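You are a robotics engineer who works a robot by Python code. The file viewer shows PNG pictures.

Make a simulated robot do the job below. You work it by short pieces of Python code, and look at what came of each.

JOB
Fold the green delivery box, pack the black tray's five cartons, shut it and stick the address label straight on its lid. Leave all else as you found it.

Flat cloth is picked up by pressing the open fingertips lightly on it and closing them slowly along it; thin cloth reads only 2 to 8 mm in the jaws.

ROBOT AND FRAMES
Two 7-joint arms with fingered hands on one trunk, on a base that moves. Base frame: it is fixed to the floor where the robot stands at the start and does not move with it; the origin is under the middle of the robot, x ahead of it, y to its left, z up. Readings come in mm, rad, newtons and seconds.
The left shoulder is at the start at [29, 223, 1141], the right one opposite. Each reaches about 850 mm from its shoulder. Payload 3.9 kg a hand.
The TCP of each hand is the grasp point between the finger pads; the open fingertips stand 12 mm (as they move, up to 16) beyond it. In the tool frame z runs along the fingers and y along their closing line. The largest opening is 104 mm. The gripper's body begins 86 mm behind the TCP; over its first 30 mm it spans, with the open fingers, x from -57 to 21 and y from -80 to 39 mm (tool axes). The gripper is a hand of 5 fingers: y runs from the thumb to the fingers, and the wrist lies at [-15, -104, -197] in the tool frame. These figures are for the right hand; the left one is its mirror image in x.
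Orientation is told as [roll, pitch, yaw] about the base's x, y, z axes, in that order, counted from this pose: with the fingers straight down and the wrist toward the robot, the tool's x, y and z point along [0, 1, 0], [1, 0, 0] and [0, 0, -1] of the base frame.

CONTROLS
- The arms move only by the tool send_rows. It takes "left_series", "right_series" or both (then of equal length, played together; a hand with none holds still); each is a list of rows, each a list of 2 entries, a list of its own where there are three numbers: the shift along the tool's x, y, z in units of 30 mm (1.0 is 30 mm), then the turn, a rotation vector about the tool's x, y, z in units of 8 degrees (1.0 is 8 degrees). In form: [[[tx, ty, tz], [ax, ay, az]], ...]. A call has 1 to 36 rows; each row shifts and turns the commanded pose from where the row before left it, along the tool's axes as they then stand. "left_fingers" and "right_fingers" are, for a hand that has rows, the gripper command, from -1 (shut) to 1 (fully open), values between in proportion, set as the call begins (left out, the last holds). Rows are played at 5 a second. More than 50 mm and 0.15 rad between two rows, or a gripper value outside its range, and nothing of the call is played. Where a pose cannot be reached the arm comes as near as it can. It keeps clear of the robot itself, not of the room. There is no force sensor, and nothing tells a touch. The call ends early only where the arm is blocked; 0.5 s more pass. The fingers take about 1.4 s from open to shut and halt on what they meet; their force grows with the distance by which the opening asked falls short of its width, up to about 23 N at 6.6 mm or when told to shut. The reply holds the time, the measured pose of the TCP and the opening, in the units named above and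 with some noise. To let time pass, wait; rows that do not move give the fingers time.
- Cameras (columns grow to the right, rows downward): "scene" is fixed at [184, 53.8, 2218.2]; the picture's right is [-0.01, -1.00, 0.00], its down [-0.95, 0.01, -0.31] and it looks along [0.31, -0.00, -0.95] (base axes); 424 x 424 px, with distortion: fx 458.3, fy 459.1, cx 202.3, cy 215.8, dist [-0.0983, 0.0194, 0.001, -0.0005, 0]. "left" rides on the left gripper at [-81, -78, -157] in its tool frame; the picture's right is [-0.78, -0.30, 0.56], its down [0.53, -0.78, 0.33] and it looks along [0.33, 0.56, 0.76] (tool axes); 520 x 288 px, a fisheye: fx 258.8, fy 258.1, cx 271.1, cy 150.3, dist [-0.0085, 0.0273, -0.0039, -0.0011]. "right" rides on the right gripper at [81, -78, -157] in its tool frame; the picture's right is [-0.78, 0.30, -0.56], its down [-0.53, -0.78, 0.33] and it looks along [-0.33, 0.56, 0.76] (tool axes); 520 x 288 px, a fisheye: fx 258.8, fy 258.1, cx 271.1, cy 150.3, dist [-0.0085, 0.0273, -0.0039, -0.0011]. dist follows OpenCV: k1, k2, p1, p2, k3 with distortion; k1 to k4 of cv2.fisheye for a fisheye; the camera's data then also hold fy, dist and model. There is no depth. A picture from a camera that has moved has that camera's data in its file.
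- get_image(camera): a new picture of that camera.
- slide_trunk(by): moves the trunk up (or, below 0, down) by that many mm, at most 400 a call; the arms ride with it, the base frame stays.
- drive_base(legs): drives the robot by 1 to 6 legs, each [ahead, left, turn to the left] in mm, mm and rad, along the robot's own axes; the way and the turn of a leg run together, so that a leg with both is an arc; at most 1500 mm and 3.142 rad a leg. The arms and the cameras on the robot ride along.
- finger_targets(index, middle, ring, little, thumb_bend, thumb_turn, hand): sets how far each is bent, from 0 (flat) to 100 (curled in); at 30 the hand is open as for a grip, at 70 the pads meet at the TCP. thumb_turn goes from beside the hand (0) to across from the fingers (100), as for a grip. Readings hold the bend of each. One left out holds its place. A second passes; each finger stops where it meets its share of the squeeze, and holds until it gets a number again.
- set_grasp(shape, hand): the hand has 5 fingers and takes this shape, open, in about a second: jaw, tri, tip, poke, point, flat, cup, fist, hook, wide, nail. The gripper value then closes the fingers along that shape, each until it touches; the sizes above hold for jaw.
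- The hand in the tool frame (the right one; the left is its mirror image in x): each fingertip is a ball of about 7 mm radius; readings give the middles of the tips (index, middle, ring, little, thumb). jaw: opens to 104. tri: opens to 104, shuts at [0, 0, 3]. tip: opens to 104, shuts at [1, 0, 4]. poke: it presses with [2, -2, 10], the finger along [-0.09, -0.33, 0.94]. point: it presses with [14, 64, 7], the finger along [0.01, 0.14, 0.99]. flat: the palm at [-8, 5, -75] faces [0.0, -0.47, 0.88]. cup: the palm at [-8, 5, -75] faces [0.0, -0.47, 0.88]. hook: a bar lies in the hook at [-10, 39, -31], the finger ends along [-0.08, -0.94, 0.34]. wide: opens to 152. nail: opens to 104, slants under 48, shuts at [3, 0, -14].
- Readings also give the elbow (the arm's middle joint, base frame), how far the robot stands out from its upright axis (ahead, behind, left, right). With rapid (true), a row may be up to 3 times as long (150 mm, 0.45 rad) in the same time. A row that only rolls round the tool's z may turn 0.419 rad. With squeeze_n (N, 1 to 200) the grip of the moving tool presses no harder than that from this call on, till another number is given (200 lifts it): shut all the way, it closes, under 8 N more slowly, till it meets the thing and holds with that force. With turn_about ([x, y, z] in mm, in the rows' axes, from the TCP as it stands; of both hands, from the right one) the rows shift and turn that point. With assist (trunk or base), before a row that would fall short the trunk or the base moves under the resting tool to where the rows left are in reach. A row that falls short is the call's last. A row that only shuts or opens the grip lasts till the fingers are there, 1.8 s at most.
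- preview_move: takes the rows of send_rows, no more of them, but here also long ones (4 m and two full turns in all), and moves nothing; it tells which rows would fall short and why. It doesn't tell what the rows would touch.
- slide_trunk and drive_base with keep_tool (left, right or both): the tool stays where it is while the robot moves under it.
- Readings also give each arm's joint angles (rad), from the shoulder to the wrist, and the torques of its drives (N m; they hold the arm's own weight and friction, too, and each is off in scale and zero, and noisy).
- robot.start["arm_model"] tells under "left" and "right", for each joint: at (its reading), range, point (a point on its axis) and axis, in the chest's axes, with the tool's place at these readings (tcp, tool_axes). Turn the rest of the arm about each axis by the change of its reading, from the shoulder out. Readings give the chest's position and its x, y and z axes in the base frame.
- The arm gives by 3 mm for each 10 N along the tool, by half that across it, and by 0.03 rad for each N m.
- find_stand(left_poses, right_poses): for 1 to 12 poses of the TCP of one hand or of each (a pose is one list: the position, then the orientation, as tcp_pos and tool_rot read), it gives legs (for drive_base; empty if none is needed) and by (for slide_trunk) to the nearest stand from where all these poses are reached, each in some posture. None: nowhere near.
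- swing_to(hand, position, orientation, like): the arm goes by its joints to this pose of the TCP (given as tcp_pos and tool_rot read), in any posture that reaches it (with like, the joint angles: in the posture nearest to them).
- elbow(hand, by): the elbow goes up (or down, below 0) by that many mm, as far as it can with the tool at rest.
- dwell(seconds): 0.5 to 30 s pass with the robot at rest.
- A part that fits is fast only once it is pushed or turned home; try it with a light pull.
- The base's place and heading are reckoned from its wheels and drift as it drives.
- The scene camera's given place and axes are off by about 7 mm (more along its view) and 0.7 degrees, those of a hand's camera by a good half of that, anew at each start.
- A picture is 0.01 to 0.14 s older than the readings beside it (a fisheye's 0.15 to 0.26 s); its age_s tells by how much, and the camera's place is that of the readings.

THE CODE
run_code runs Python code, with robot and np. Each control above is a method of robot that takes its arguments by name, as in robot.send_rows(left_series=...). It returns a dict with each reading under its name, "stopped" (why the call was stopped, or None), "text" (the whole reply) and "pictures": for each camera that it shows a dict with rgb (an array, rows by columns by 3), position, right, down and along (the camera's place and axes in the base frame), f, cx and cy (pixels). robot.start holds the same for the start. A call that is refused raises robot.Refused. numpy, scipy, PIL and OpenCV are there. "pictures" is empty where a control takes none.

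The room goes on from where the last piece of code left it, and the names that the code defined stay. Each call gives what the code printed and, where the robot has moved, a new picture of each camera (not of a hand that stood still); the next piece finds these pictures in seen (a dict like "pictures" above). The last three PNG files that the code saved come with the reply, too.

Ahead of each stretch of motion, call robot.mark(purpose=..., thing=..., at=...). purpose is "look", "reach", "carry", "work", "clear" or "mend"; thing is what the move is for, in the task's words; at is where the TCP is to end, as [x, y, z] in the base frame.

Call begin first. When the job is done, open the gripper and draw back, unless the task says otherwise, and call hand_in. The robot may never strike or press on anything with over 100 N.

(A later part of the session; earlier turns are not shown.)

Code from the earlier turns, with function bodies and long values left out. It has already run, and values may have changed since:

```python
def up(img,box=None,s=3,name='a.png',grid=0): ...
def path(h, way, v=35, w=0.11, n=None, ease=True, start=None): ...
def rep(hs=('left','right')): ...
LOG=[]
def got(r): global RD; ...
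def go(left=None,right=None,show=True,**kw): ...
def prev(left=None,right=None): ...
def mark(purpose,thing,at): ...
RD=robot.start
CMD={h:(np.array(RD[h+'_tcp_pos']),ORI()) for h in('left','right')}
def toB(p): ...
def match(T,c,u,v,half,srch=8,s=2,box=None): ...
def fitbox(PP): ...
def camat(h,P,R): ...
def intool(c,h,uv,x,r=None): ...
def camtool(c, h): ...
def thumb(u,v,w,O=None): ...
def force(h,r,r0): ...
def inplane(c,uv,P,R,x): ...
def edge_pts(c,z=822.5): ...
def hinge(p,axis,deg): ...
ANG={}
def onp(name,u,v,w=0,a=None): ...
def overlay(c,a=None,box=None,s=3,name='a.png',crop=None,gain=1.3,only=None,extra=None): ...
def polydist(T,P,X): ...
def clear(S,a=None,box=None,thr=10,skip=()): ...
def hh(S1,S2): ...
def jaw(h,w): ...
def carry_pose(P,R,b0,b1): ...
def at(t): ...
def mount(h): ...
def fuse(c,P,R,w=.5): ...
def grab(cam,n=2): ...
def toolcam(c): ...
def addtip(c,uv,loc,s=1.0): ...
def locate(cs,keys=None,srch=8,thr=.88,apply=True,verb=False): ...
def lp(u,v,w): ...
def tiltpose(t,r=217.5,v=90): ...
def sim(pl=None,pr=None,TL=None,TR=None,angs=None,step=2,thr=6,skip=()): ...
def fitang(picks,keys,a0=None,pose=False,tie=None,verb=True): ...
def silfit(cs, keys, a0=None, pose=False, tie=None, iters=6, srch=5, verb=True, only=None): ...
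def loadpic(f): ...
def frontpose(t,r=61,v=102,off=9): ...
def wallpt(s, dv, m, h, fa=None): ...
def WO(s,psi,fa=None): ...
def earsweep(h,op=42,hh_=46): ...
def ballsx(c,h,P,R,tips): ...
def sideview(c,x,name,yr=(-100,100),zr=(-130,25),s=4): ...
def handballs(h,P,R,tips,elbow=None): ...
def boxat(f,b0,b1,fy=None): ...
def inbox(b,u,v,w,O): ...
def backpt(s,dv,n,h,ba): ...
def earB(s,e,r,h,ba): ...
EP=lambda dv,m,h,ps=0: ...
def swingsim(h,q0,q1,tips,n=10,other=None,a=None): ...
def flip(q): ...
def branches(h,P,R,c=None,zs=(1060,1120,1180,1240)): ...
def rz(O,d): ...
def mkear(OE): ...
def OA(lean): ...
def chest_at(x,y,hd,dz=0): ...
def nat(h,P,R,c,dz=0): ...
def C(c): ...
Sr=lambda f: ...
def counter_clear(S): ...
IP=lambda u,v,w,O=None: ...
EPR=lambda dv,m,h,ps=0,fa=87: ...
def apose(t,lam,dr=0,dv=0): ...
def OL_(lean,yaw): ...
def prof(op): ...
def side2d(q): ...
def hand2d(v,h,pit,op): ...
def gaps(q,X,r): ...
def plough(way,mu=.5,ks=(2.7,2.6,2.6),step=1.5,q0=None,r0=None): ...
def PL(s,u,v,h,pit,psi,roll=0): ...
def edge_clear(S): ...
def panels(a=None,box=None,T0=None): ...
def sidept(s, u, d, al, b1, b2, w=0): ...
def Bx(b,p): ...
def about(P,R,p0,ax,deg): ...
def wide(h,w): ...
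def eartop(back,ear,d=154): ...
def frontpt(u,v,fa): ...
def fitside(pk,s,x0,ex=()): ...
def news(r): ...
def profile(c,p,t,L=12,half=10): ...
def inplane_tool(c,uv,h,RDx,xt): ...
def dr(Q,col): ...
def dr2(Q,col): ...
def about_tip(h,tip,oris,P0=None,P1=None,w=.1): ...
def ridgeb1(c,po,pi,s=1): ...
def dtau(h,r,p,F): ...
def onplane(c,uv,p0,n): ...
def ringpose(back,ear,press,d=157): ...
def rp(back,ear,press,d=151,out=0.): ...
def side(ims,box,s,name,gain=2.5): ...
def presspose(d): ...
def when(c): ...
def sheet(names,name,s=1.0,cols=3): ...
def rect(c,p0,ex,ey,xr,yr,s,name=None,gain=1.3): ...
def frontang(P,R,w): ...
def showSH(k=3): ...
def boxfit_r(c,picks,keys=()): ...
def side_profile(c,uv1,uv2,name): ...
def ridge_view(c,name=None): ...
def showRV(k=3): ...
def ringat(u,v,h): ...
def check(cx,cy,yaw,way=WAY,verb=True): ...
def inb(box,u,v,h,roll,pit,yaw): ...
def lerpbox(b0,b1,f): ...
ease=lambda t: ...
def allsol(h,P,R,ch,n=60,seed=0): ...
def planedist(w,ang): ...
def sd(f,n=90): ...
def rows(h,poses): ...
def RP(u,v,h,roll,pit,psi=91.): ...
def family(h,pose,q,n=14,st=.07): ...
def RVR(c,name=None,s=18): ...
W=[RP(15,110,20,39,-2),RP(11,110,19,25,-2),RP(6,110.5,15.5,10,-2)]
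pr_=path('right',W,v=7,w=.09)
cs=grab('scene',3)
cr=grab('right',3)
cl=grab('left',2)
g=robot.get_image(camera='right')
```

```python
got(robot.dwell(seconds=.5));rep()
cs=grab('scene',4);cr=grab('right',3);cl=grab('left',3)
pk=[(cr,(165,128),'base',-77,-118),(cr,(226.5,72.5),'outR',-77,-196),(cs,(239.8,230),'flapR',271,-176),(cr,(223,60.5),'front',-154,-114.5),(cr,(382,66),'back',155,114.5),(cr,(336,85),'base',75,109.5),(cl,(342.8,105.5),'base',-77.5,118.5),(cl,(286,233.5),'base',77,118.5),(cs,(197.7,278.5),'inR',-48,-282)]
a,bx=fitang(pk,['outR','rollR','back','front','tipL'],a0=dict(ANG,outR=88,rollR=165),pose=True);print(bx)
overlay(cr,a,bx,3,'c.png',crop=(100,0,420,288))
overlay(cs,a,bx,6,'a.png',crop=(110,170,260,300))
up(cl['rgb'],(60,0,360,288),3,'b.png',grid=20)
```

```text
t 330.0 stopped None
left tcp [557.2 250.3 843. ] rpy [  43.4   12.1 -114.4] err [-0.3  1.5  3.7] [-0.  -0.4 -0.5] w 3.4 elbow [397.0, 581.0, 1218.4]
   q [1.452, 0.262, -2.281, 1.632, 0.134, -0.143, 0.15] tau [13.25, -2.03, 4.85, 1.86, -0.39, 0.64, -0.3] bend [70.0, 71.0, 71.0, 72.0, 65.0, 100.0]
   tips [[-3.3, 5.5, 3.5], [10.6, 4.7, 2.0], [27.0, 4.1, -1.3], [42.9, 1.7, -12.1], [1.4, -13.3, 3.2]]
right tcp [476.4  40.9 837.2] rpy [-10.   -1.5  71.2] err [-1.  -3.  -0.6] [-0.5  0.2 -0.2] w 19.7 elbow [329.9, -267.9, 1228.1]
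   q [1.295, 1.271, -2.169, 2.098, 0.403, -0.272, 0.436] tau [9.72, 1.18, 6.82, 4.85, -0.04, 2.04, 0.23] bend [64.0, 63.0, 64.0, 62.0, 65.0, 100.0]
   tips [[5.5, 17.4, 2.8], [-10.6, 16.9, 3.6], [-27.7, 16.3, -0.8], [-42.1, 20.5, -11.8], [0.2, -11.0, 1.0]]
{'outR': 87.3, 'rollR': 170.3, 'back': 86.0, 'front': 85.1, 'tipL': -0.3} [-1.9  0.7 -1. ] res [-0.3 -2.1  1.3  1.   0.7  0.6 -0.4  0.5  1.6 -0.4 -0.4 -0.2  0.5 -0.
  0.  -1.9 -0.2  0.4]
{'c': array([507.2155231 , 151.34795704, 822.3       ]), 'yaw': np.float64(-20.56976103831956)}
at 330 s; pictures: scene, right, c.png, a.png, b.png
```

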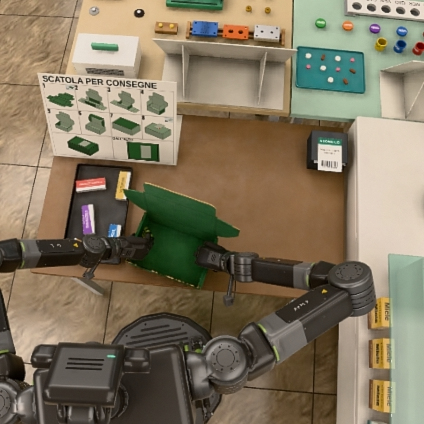

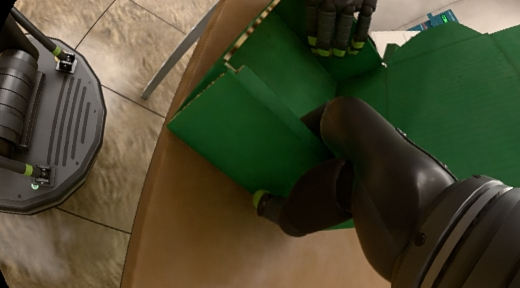

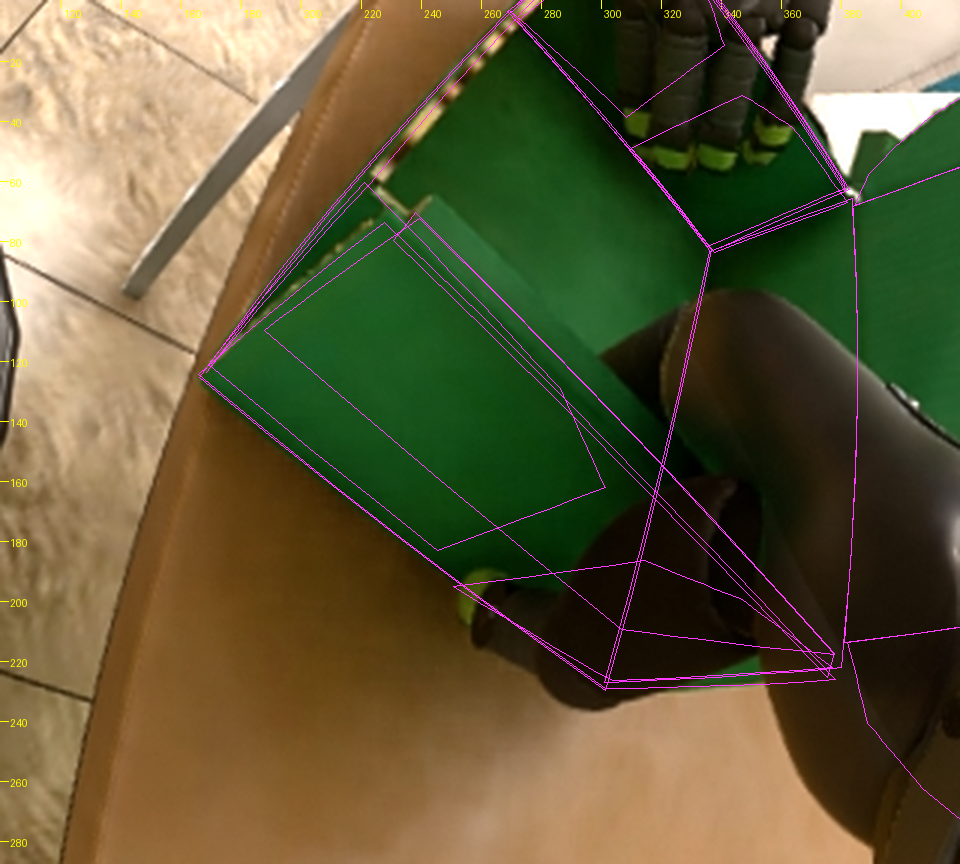

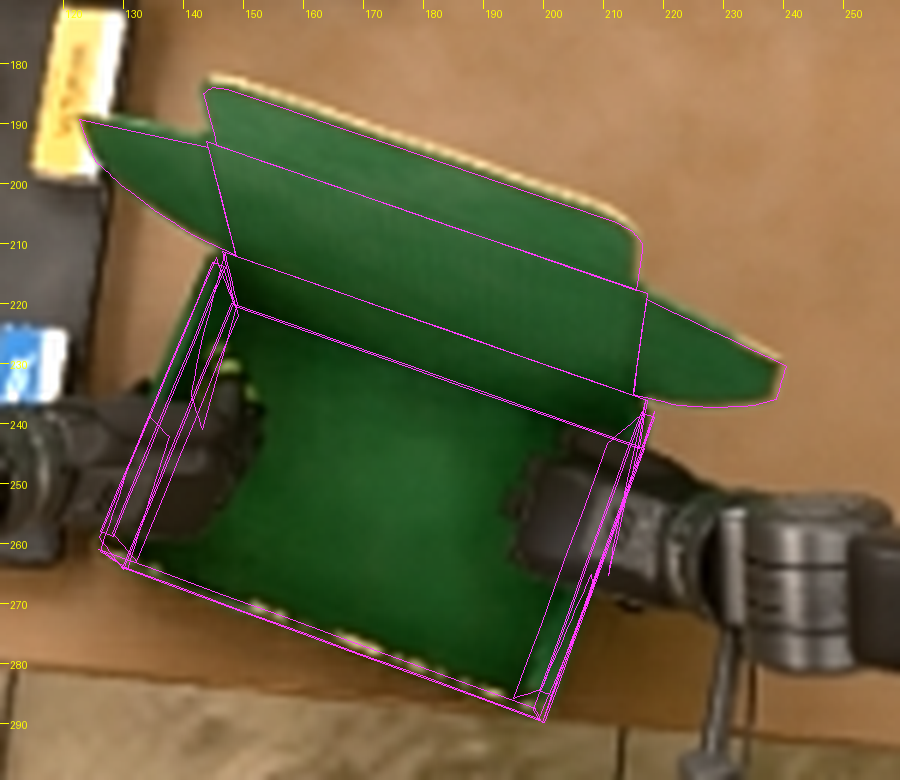

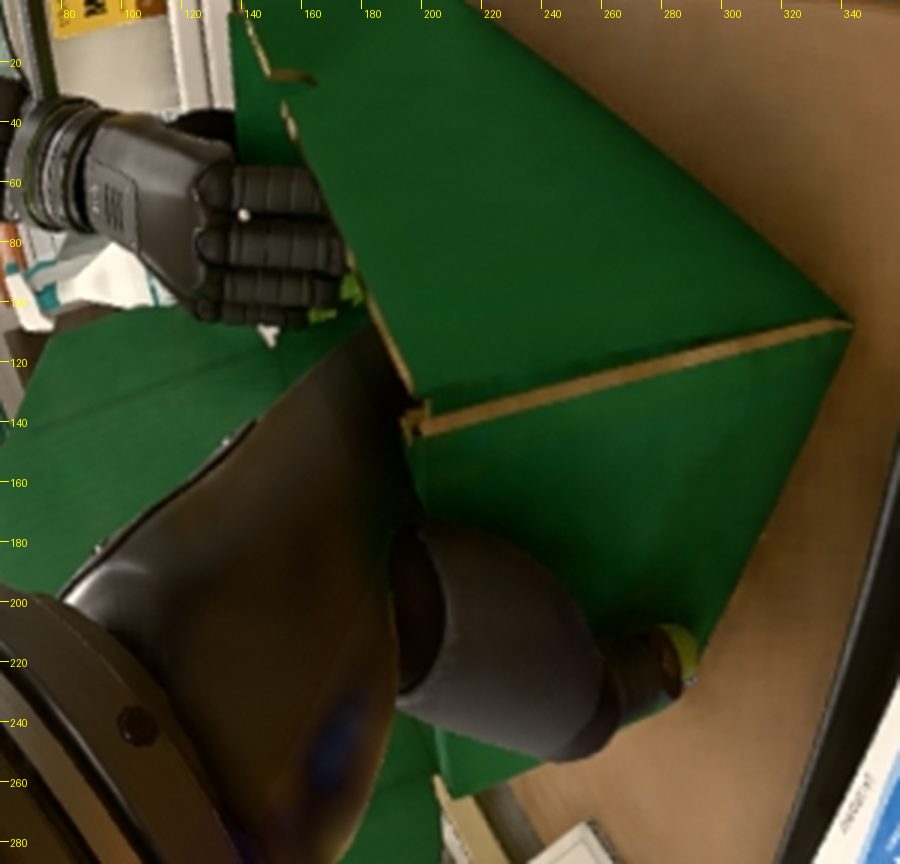

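```python
for i in range(2):
    got(robot.dwell(seconds=1.));rep(['right'])
cs=grab('scene',4);cr=grab('right',3)
side([cr],(205,45,285,125),11,'a.png',gain=2.0)
side([cs],(180,255,215,295),20,'b.png',gain=2.5)
```

```text
t 331.4 stopped None
right tcp [477.2  39.  837. ] rpy [-10.1  -1.3  71. ] err [-0.2 -4.9 -0.8] [-0.7  0.1 -0.4] w 15.9 elbow [329.9, -267.9, 1228.1]
   q [1.295, 1.272, -2.171, 2.098, 0.405, -0.272, 0.436] tau [9.61, -0.13, 7.72, 5.67, -0.14, 2.59, 0.28] bend [66.0, 66.0, 66.0, 64.0, 67.0, 100.0]
   tips [[5.7, 14.0, 2.5], [-10.8, 13.8, 1.8], [-27.4, 13.6, -1.3], [-42.1, 17.8, -12.4], [-0.3, -7.0, 1.8]]
t 332.4 stopped None
right tcp [477.2  39.  837. ] rpy [-10.2  -1.3  71.2] err [-0.2 -4.9 -0.8] [-0.7  0.  -0.2] w 15.1 elbow [329.9, -267.9, 1228.1]
   q [1.295, 1.272, -2.171, 2.098, 0.403, -0.272, 0.436] tau [9.85, -0.16, 7.55, 5.47, -0.07, 2.61, 0.27] bend [67.0, 66.0, 67.0, 64.0, 67.0, 100.0]
   tips [[5.7, 13.1, 1.4], [-10.8, 13.8, 1.8], [-26.5, 12.8, -0.4], [-42.1, 17.8, -12.4], [-0.3, -7.0, 1.8]]
at 332 s; pictures: scene, a.png, b.png
```

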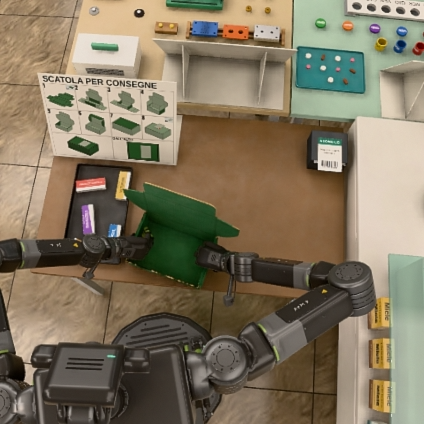

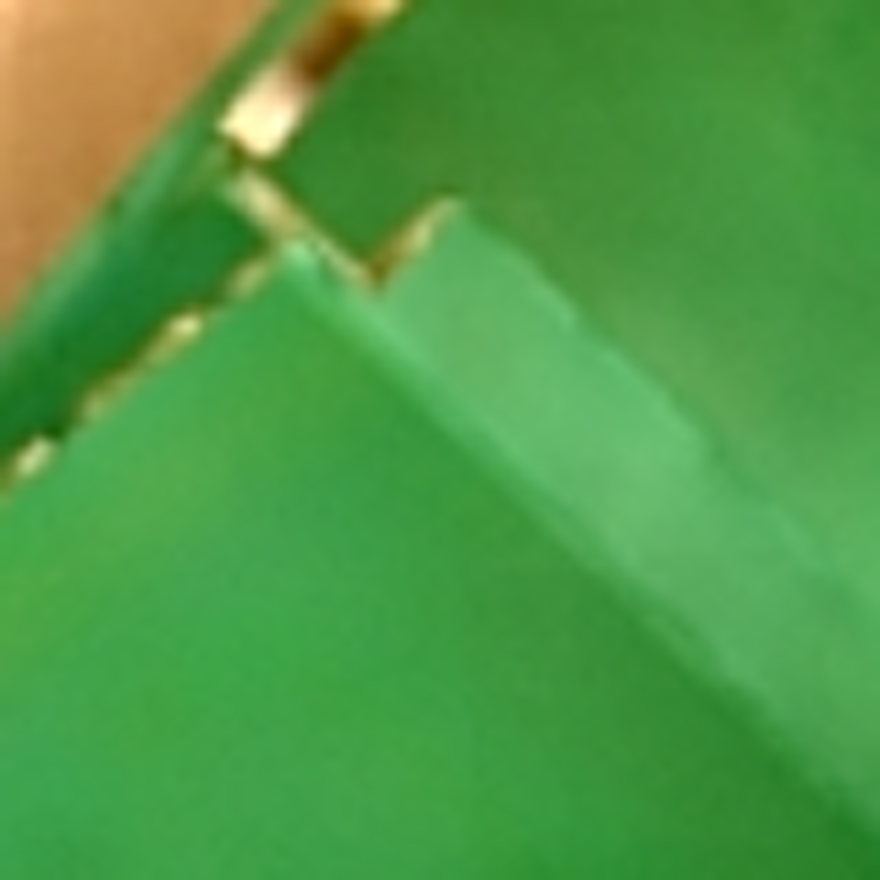

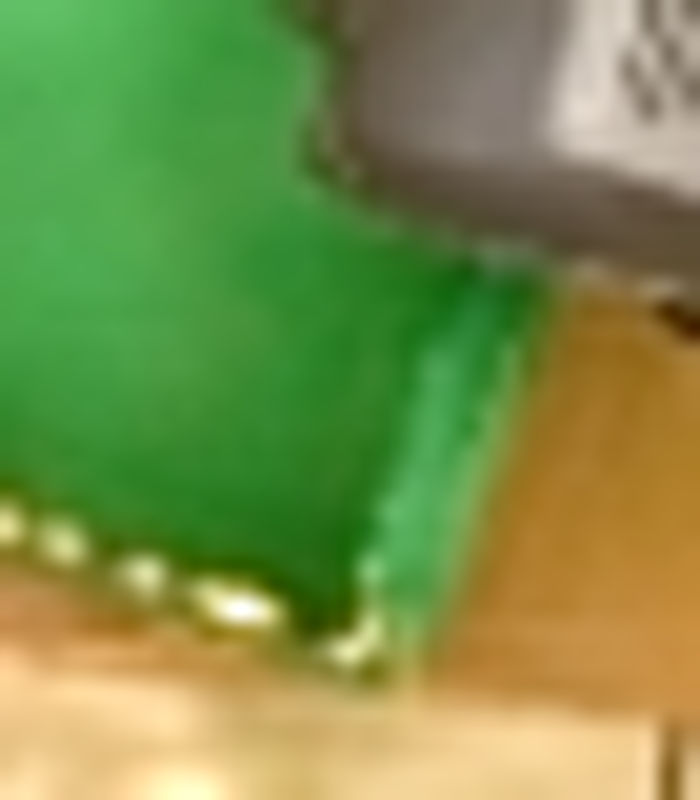

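```python
print(type(LOG),len(LOG),[round(x['time'],1) for x in LOG[-8:]])
rr=[x for x in LOG if abs(x['time']-327.0)<.06][0]
print('right',force('right',RD,rr),'left',force('left',RD,rr))
rep(['left'])
cl=grab('left',3)
pk=[(cr,(166,126),'base',-77,-118),(cr,(231.5,67.5),'outR',-77,-196),(cr,(226.5,56.5),'front',-154,-114.5),(cl,(342.8,106),'base',-77.5,118.5)]
up(cr['rgb'],(140,0,420,250),4,'c.png',grid=20)
up(cl['rgb'],(60,0,360,288),3,'b.png',grid=20)
```

```text
<class 'list'> 151 [321.2, 322.6, 324.7, 327.0, 328.7, 330.0, 331.4, 332.4]
right [-1.2 11.8  1.3] left [ 1.2 -8.4 -0. ]
t 332.4 stopped None
left tcp [557.2 251.4 842.3] rpy [  43.4   12.1 -114.5] err [-0.3  2.6  3. ] [-0.1 -0.4 -0.6] w 3.4 elbow [398.6, 582.3, 1219.4]
   q [1.454, 0.265, -2.283, 1.63, 0.133, -0.136, 0.148] tau [13.45, -3.21, 5.79, 2.1, -0.43, 0.84, -0.23] bend [70.0, 71.0, 71.0, 72.0, 65.0, 100.0]
   tips [[-3.3, 5.5, 3.5], [11.1, 4.0, 2.5], [27.0, 4.1, -1.3], [42.9, 1.7, -12.1], [1.4, -13.3, 3.2]]
at 332 s; pictures: c.png, b.png
```

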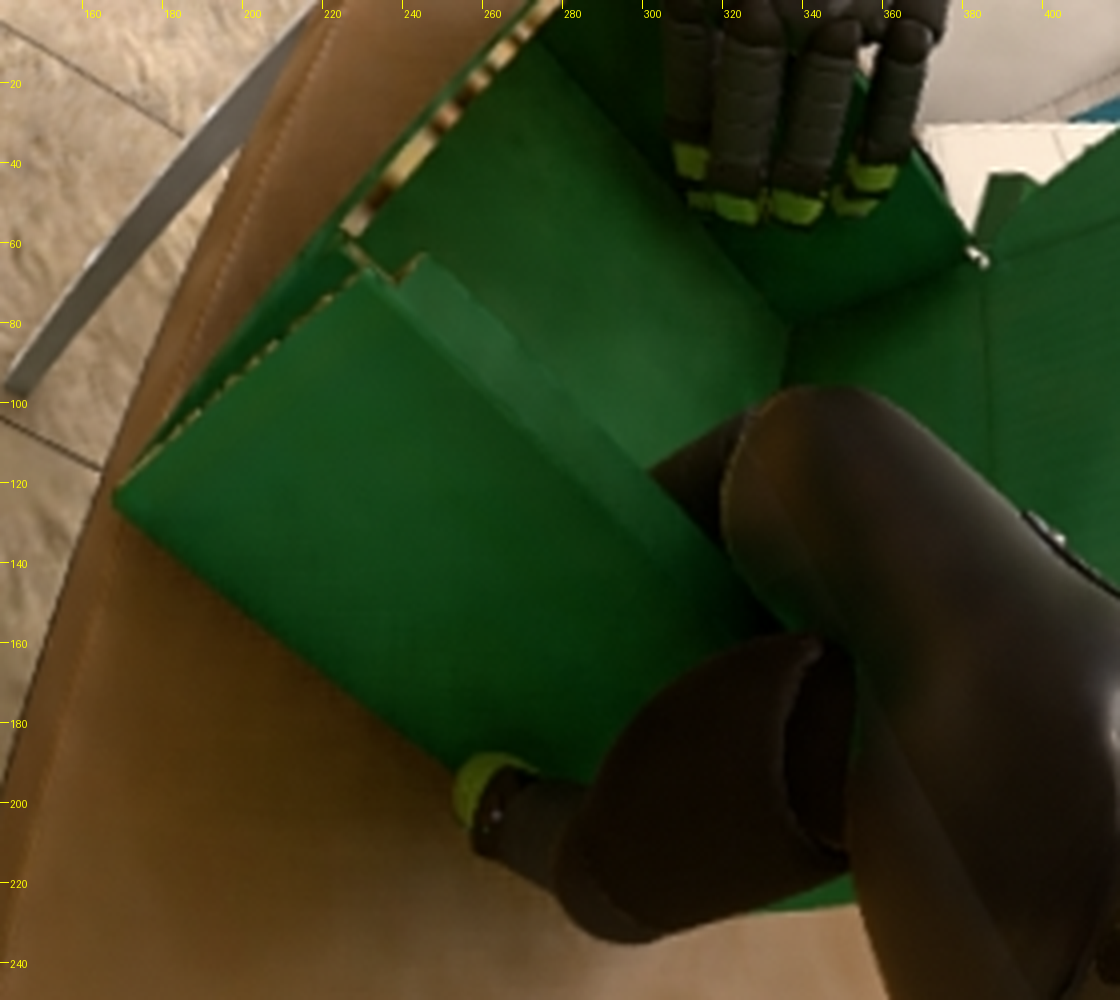

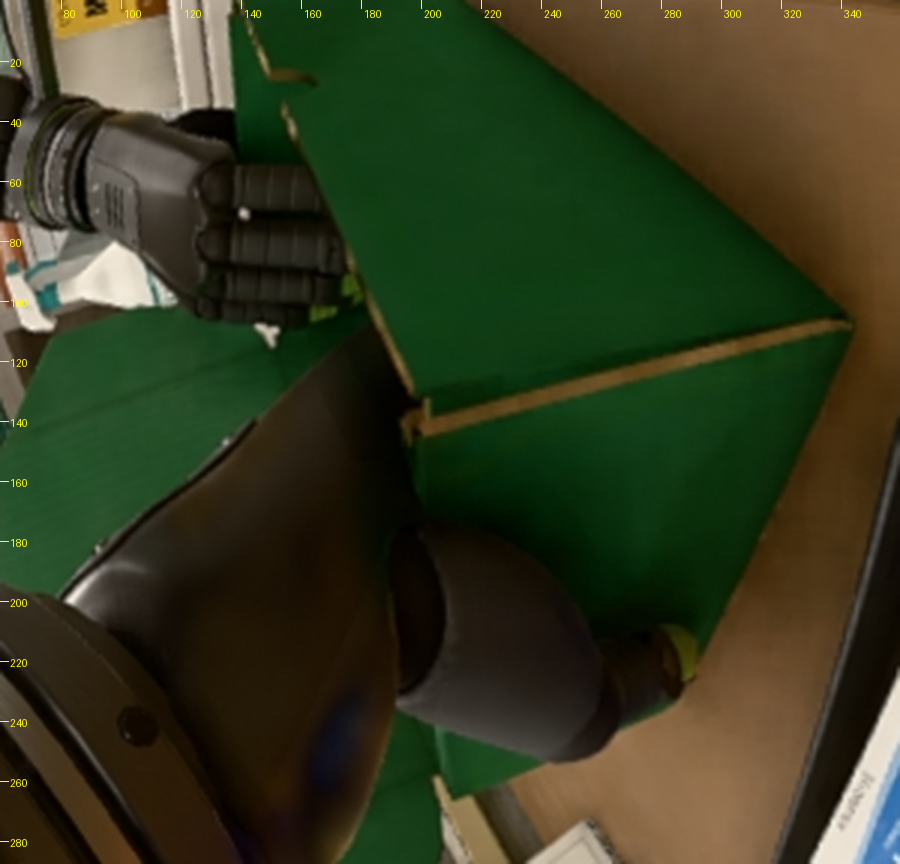

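```python
W=[RP(6,118.5,15.5,10,-2)]
mark('work','green delivery box: right inner wall',W[-1][0])
r=go(right=path('right',W,n=4))
got(robot.dwell(seconds=.6));rep()
print('right',force('right',RD,rr),'left',force('left',RD,rr),toB(RD['right_tcp_pos']))
cs=grab('scene',4);cr=grab('right',3)
side([cr],(205,45,285,125),11,'a.png',gain=2.0)
side([cs],(180,255,215,295),20,'b.png',gain=2.5)
```

```text
t 333.8 stopped None
right tcp [474.7  36.7 837.2] rpy [-10.   -1.7  71.4] err [-0.   0.3 -0.6] [-0.3  0.1  0. ] w 12.6 elbow [328.9, -270.1, 1228.0]
   q [1.309, 1.286, -2.19, 2.098, 0.415, -0.248, 0.414] tau [9.5, 2.84, 6.07, 2.74, -0.07, 0.98, 0.13] bend [67.0, 66.0, 67.0, 66.0, 68.0, 100.0]
   tips [[5.7, 14.8, 2.1], [-10.5, 12.8, 1.7], [-28.0, 12.3, -1.3], [-42.4, 14.1, -12.4], [-0.5, -5.0, 0.1]]
t 334.4 stopped None
left tcp [556.2 251.  842.3] rpy [  43.7   12.1 -114.5] err [-1.3  2.2  3. ] [-0.2 -0.7 -0.7] w 3.4 elbow [395.7, 578.6, 1216.0]
   q [1.45, 0.264, -2.279, 1.63, 0.131, -0.138, 0.148] tau [13.66, -2.07, 4.27, 1.77, -0.35, 0.36, -0.17] bend [70.0, 71.0, 71.0, 72.0, 65.0, 100.0]
   tips [[-3.3, 5.5, 3.5], [11.1, 4.0, 2.5], [27.0, 4.1, -1.3], [42.9, 1.7, -12.1], [2.7, -14.2, 3.3]]
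right tcp [474.9  36.6 837.6] rpy [-10.   -1.7  71.4] err [ 0.2  0.2 -0.2] [-0.3  0.1  0. ] w 11.2 elbow [324.1, -271.0, 1227.5]
   q [1.311, 1.286, -2.19, 2.098, 0.417, -0.25, 0.414] tau [8.44, 2.98, 6.32, 3.11, -0.16, 1.06, 0.17] bend [66.0, 66.0, 67.0, 67.0, 69.0, 100.0]
   tips [[5.1, 12.7, 2.8], [-9.8, 12.7, 3.4], [-28.0, 12.3, -1.3], [-42.4, 14.1, -12.4], [0.7, -5.1, 1.8]]
right [0.4 3.7 1.8] left [-0.5 -5.2 -0.1] [   6.10446036 -118.20112336   15.3       ]
at 334 s; pictures: scene, right, a.png, b.png
```

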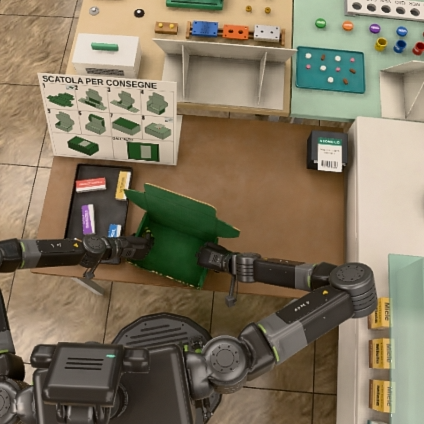

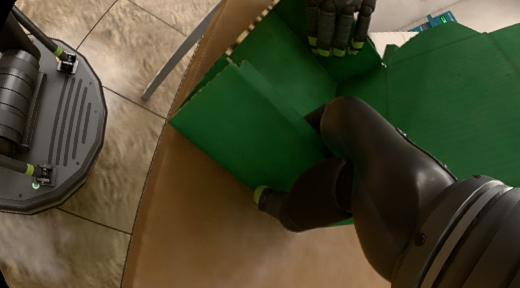

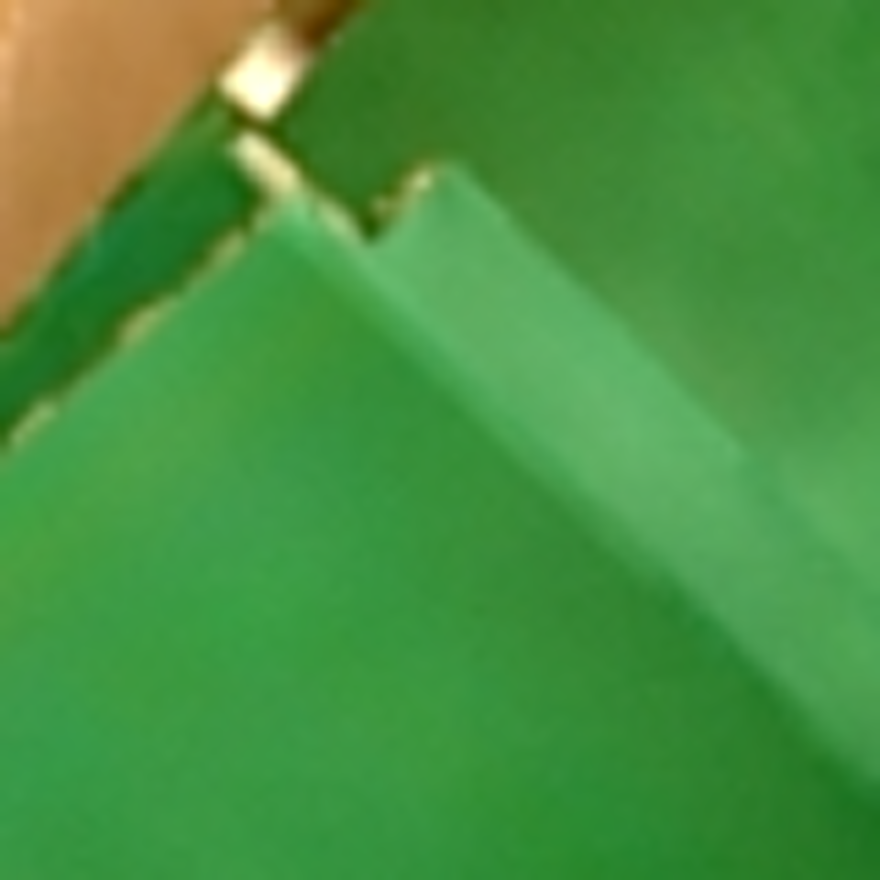

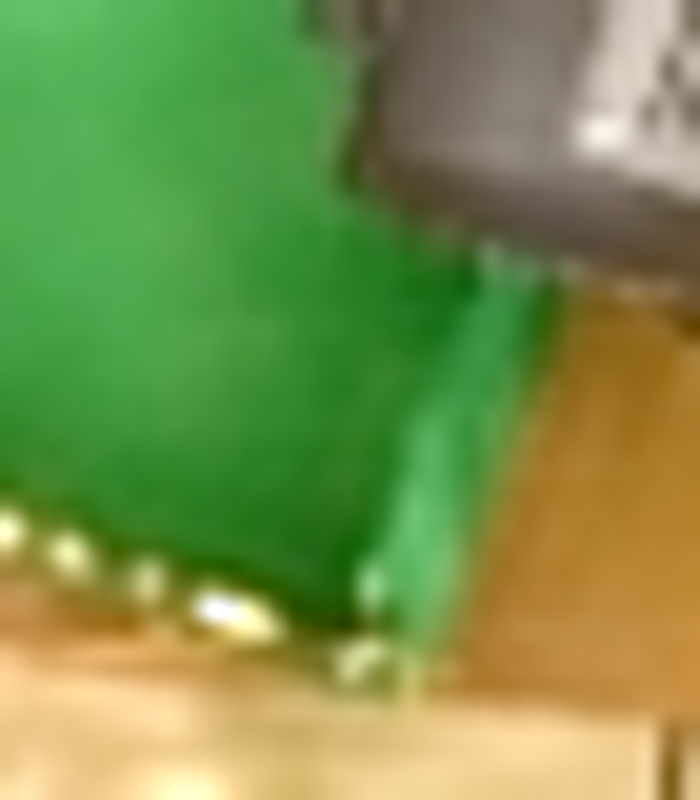

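```python
W=[RP(9,115,19,20,-2),RP(14,115,25,36,-2),RP(15.5,115,20,42,-2),RP(15,115,7.5,43,-2)]
pr_=path('right',W,v=5,w=.08);print(len(pr_));prev(right=pr_)
mark('work','green delivery box: top of the right wall',W[-1][0])
r=go(right=[CMD['right']]+pr_,right_fingers=2*15/152-1,squeeze_n=30)
rep(['left'])
print(toB(RD['right_tcp_pos']))
cs=grab('scene',4);cr=grab('right',3)
side([cr],(290,60,370,140),11,'a.png',gain=2.5)
side([cs],(180,230,225,295),14,'b.png',gain=2.5)
```

```text
12
12 rows: every row is in reach
right fingertips at the last pose, as now bent (base frame): [[486.0, 50.0, 825.0], [497.0, 46.0, 836.0], [506.0, 42.0, 851.0], [509.0, 41.0, 869.0], [483.0, 32.0, 829.0]]
t 337.7 stopped None
right tcp [483.9  39.6 842. ] rpy [-39.8  -2.7  70.7] err [-0.5  3.  12.2] [ 1.7  2.8 -0.6] w 12.6 elbow [309.2, -272.7, 1179.4]
   q [0.791, 1.253, -1.874, 2.217, -0.628, -0.764, 0.887] tau [-1.28, 3.98, -3.14, -1.37, 0.71, 1.49, -0.82] bend [68.0, 67.0, 68.0, 65.0, 67.0, 100.0]
   tips [[6.3, 11.7, 3.6], [-9.5, 11.9, 3.5], [-27.6, 11.7, -1.8], [-41.6, 16.1, -12.1], [-1.1, -10.7, 2.5]]
t 337.7 stopped None
left tcp [556.5 251.8 841.8] rpy [  43.1   12.5 -113.9] err [-1.   3.   2.5] [ 0.4 -0.3  0.1] w 3.4 elbow [398.3, 575.9, 1222.0]
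   q [1.464, 0.251, -2.292, 1.634, 0.148, -0.154, 0.159] tau [15.29, -2.34, 4.65, 1.49, -0.56, 0.57, -0.46] bend [70.0, 71.0, 71.0, 72.0, 65.0, 100.0]
   tips [[-3.3, 5.5, 3.5], [11.1, 4.0, 2.5], [27.0, 4.1, -1.3], [42.9, 1.7, -12.1], [2.6, -14.9, 3.4]]
[  13.57662273 -112.35588687   19.7       ]
at 338 s; pictures: scene, right, a.png, b.png
```

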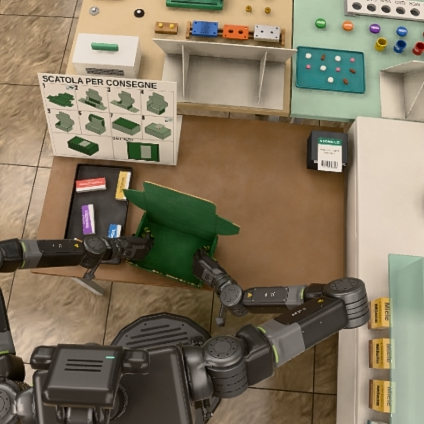

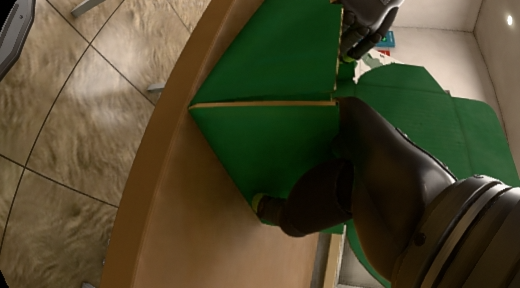

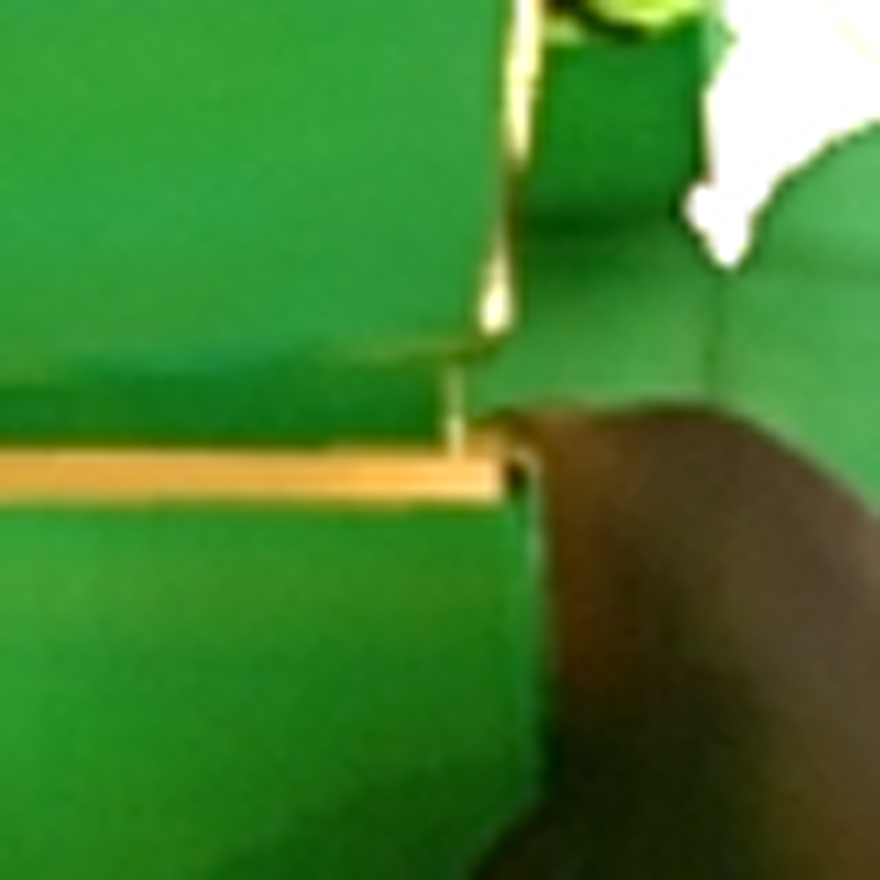

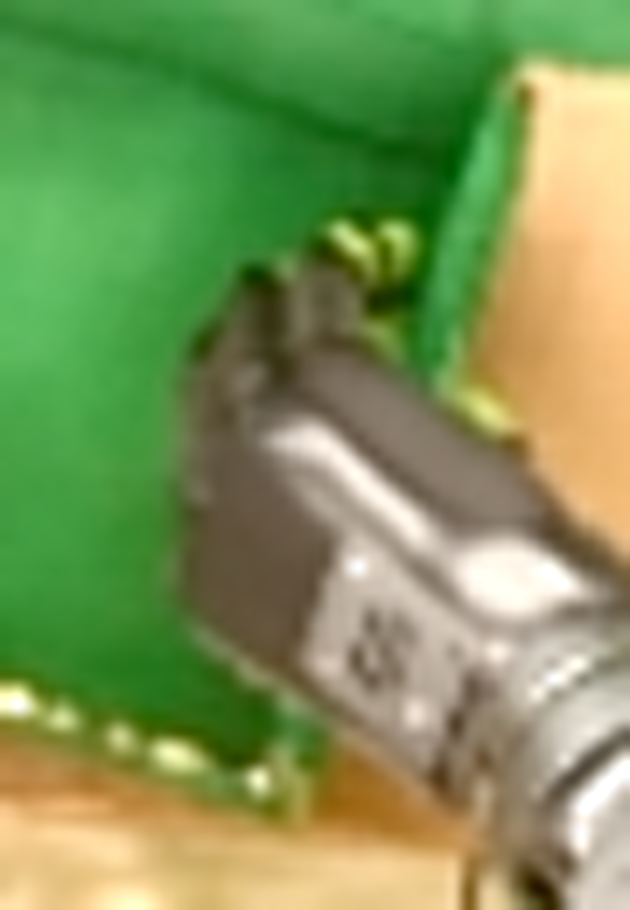

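```python
mark('work','green delivery box: tabs of the right wall',CMD['right'][0])
r=go(right=[CMD['right']],right_fingers=-1,squeeze_n=30)
got(robot.dwell(seconds=.6));rep()
print(toB(RD['right_tcp_pos']))
cs=grab('scene',4);cr=grab('right',3);cl=grab('left',3)
side([cr],(290,60,370,140),11,'a.png',gain=2.5)
side([cl],(110,0,230,130),7,'b.png',gain=2.5)
```

```text
t 338.5 stopped None
right tcp [484.7  42.6 841.7] rpy [-40.2  -2.9  71.4] err [ 0.3  6.  11.9] [1.8 2.3 0.1] w 4.3 elbow [309.3, -268.7, 1174.8]
   q [0.787, 1.248, -1.874, 2.213, -0.646, -0.763, 0.89] tau [-2.24, 6.97, -3.33, -2.84, 1.2, 0.46, -0.54] bend [69.0, 70.0, 70.0, 71.0, 67.0, 100.0]
   tips [[5.4, 6.7, 4.7], [-11.0, 7.7, 3.4], [-28.2, 6.8, 0.6], [-42.6, 6.8, -12.4], [0.1, -15.7, 3.4]]
t 339.1 stopped None
left tcp [556.7 251.7 841.7] rpy [  43.1   12.5 -114. ] err [-0.8  2.9  2.4] [ 0.4 -0.3 -0. ] w 3.4 elbow [400.0, 577.8, 1218.3]
   q [1.464, 0.25, -2.292, 1.635, 0.15, -0.154, 0.159] tau [15.7, -2.55, 4.04, 0.94, -0.56, 0.43, -0.41] bend [70.0, 71.0, 71.0, 72.0, 65.0, 100.0]
   tips [[-3.3, 5.5, 3.5], [11.1, 4.0, 2.5], [27.0, 4.1, -1.3], [42.9, 1.7, -12.1], [2.6, -14.9, 3.4]]
right tcp [485.2  42.5 841.7] rpy [-40.6  -2.6  71.2] err [ 0.8  5.9 11.9] [ 1.4  2.1 -0.1] w 2.7 elbow [306.9, -269.7, 1176.8]
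   q [0.787, 1.244, -1.874, 2.213, -0.642, -0.77, 0.881] tau [-2.56, 6.82, -3.72, -2.27, 1.3, 0.54, -0.45] bend [71.0, 71.0, 70.0, 71.0, 66.0, 100.0]
   tips [[8.9, 3.5, 2.8], [-11.3, 6.1, 2.7], [-28.5, 5.9, 1.1], [-42.6, 6.8, -12.4], [0.7, -13.4, 2.3]]
[  13.82848786 -109.18783322   19.4       ]
at 339 s; pictures: scene, right, a.png, b.png
```

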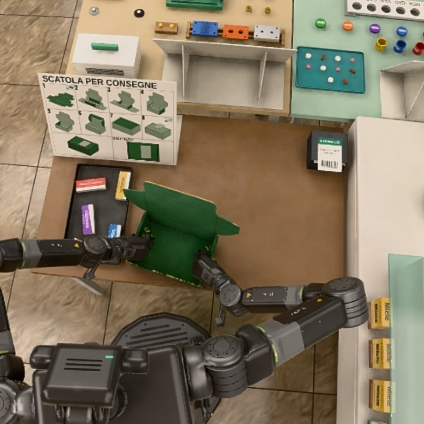

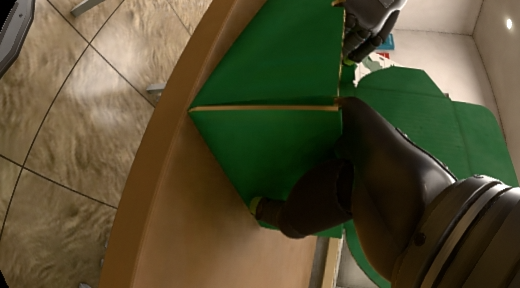

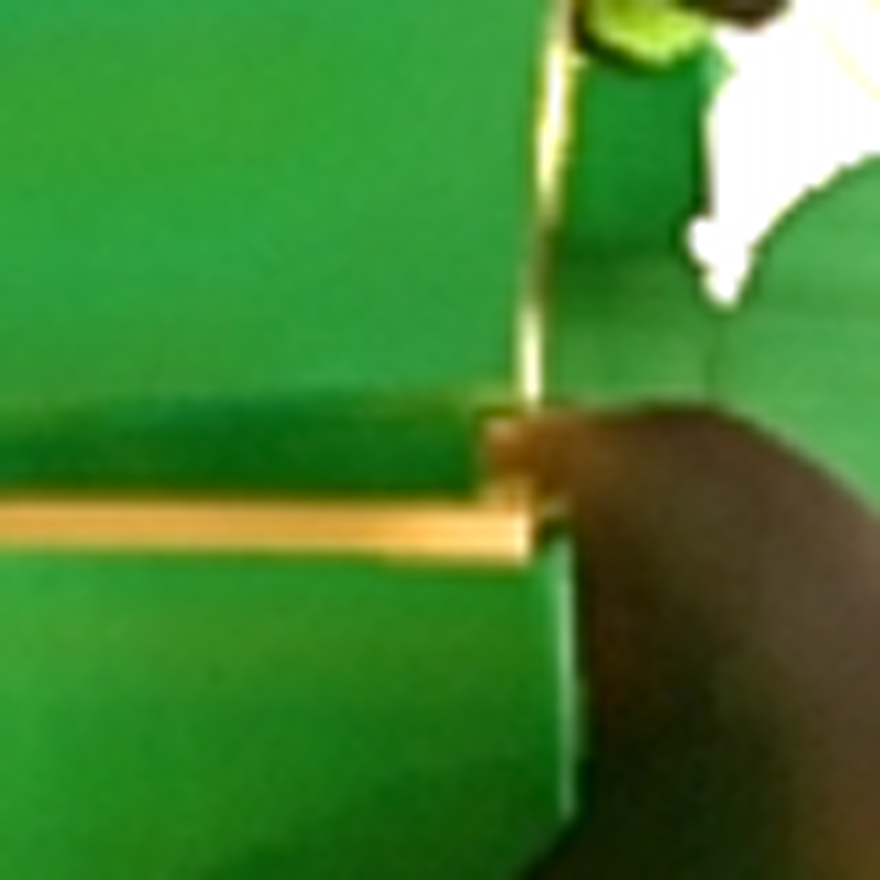

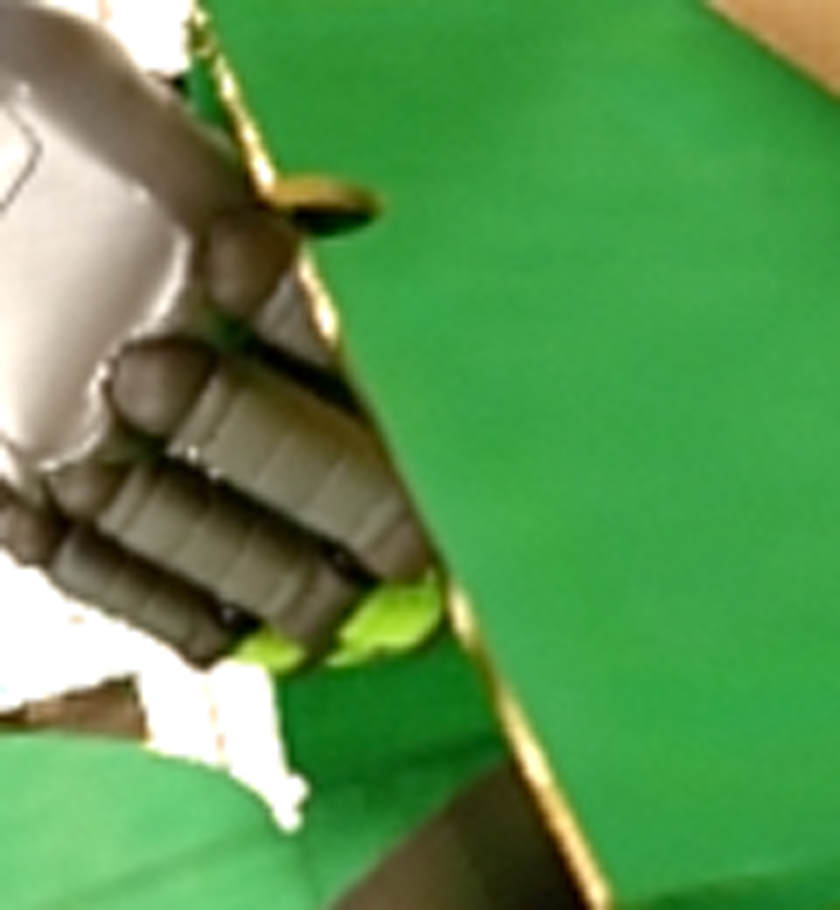

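```python
W=[RP(15,112,22,41,-2),RP(11,110,36,36,-2)]
pr_=path('right',W,v=6,w=.08);print(len(pr_))
mark('clear','green delivery box: right wall',W[-1][0])
r=go(right=[CMD['right']]+pr_,right_fingers=2*56/152-1)
rep(['left'])
print(toB(RD['right_tcp_pos']))
cs=grab('scene',4);cr=grab('right',3);cl=grab('left',3)
side([cr],(245,70,325,150),11,'a.png',gain=2.5)
side([cs],(180,230,225,295),14,'b.png',gain=2.5)
up(cr['rgb'],(140,0,420,250),4,'c.png',grid=20)
```

```text
6
t 342.4 stopped None
right tcp [480.8  43.8 859.9] rpy [-35.9  -2.1  71.4] err [-1.5  1.1  1.6] [ 0.1  0.1 -0. ] w 54.1 elbow [305.2, -276.3, 1192.9]
   q [0.859, 1.295, -1.866, 2.281, -0.45, -0.705, 0.784] tau [6.39, 7.73, 4.51, 3.46, -0.64, -0.03, 0.13] bend [49.0, 48.0, 48.0, 49.0, 50.0, 100.0]
   tips [[7.1, 35.0, 3.6], [-11.4, 34.8, 4.2], [-26.8, 35.4, -0.1], [-41.4, 38.1, -12.2], [0.0, -35.8, 3.5]]
t 342.4 stopped None
left tcp [556.2 249.1 842.6] rpy [  43.7   12.3 -114.3] err [-1.3  0.3  3.3] [ 0.  -0.7 -0.4] w 3.4 elbow [401.2, 577.6, 1216.5]
   q [1.459, 0.258, -2.283, 1.639, 0.14, -0.152, 0.152] tau [14.75, -0.13, 3.86, 0.48, -0.45, -0.02, -0.2] bend [70.0, 71.0, 71.0, 72.0, 65.0, 100.0]
   tips [[-3.3, 5.5, 3.5], [11.1, 4.0, 2.5], [27.0, 4.1, -1.3], [42.9, 1.7, -12.1], [1.8, -13.3, 3.4]]
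[   9.24734803 -109.43914544   37.6       ]
at 342 s; pictures: scene, right, a.png, b.png, c.png
```

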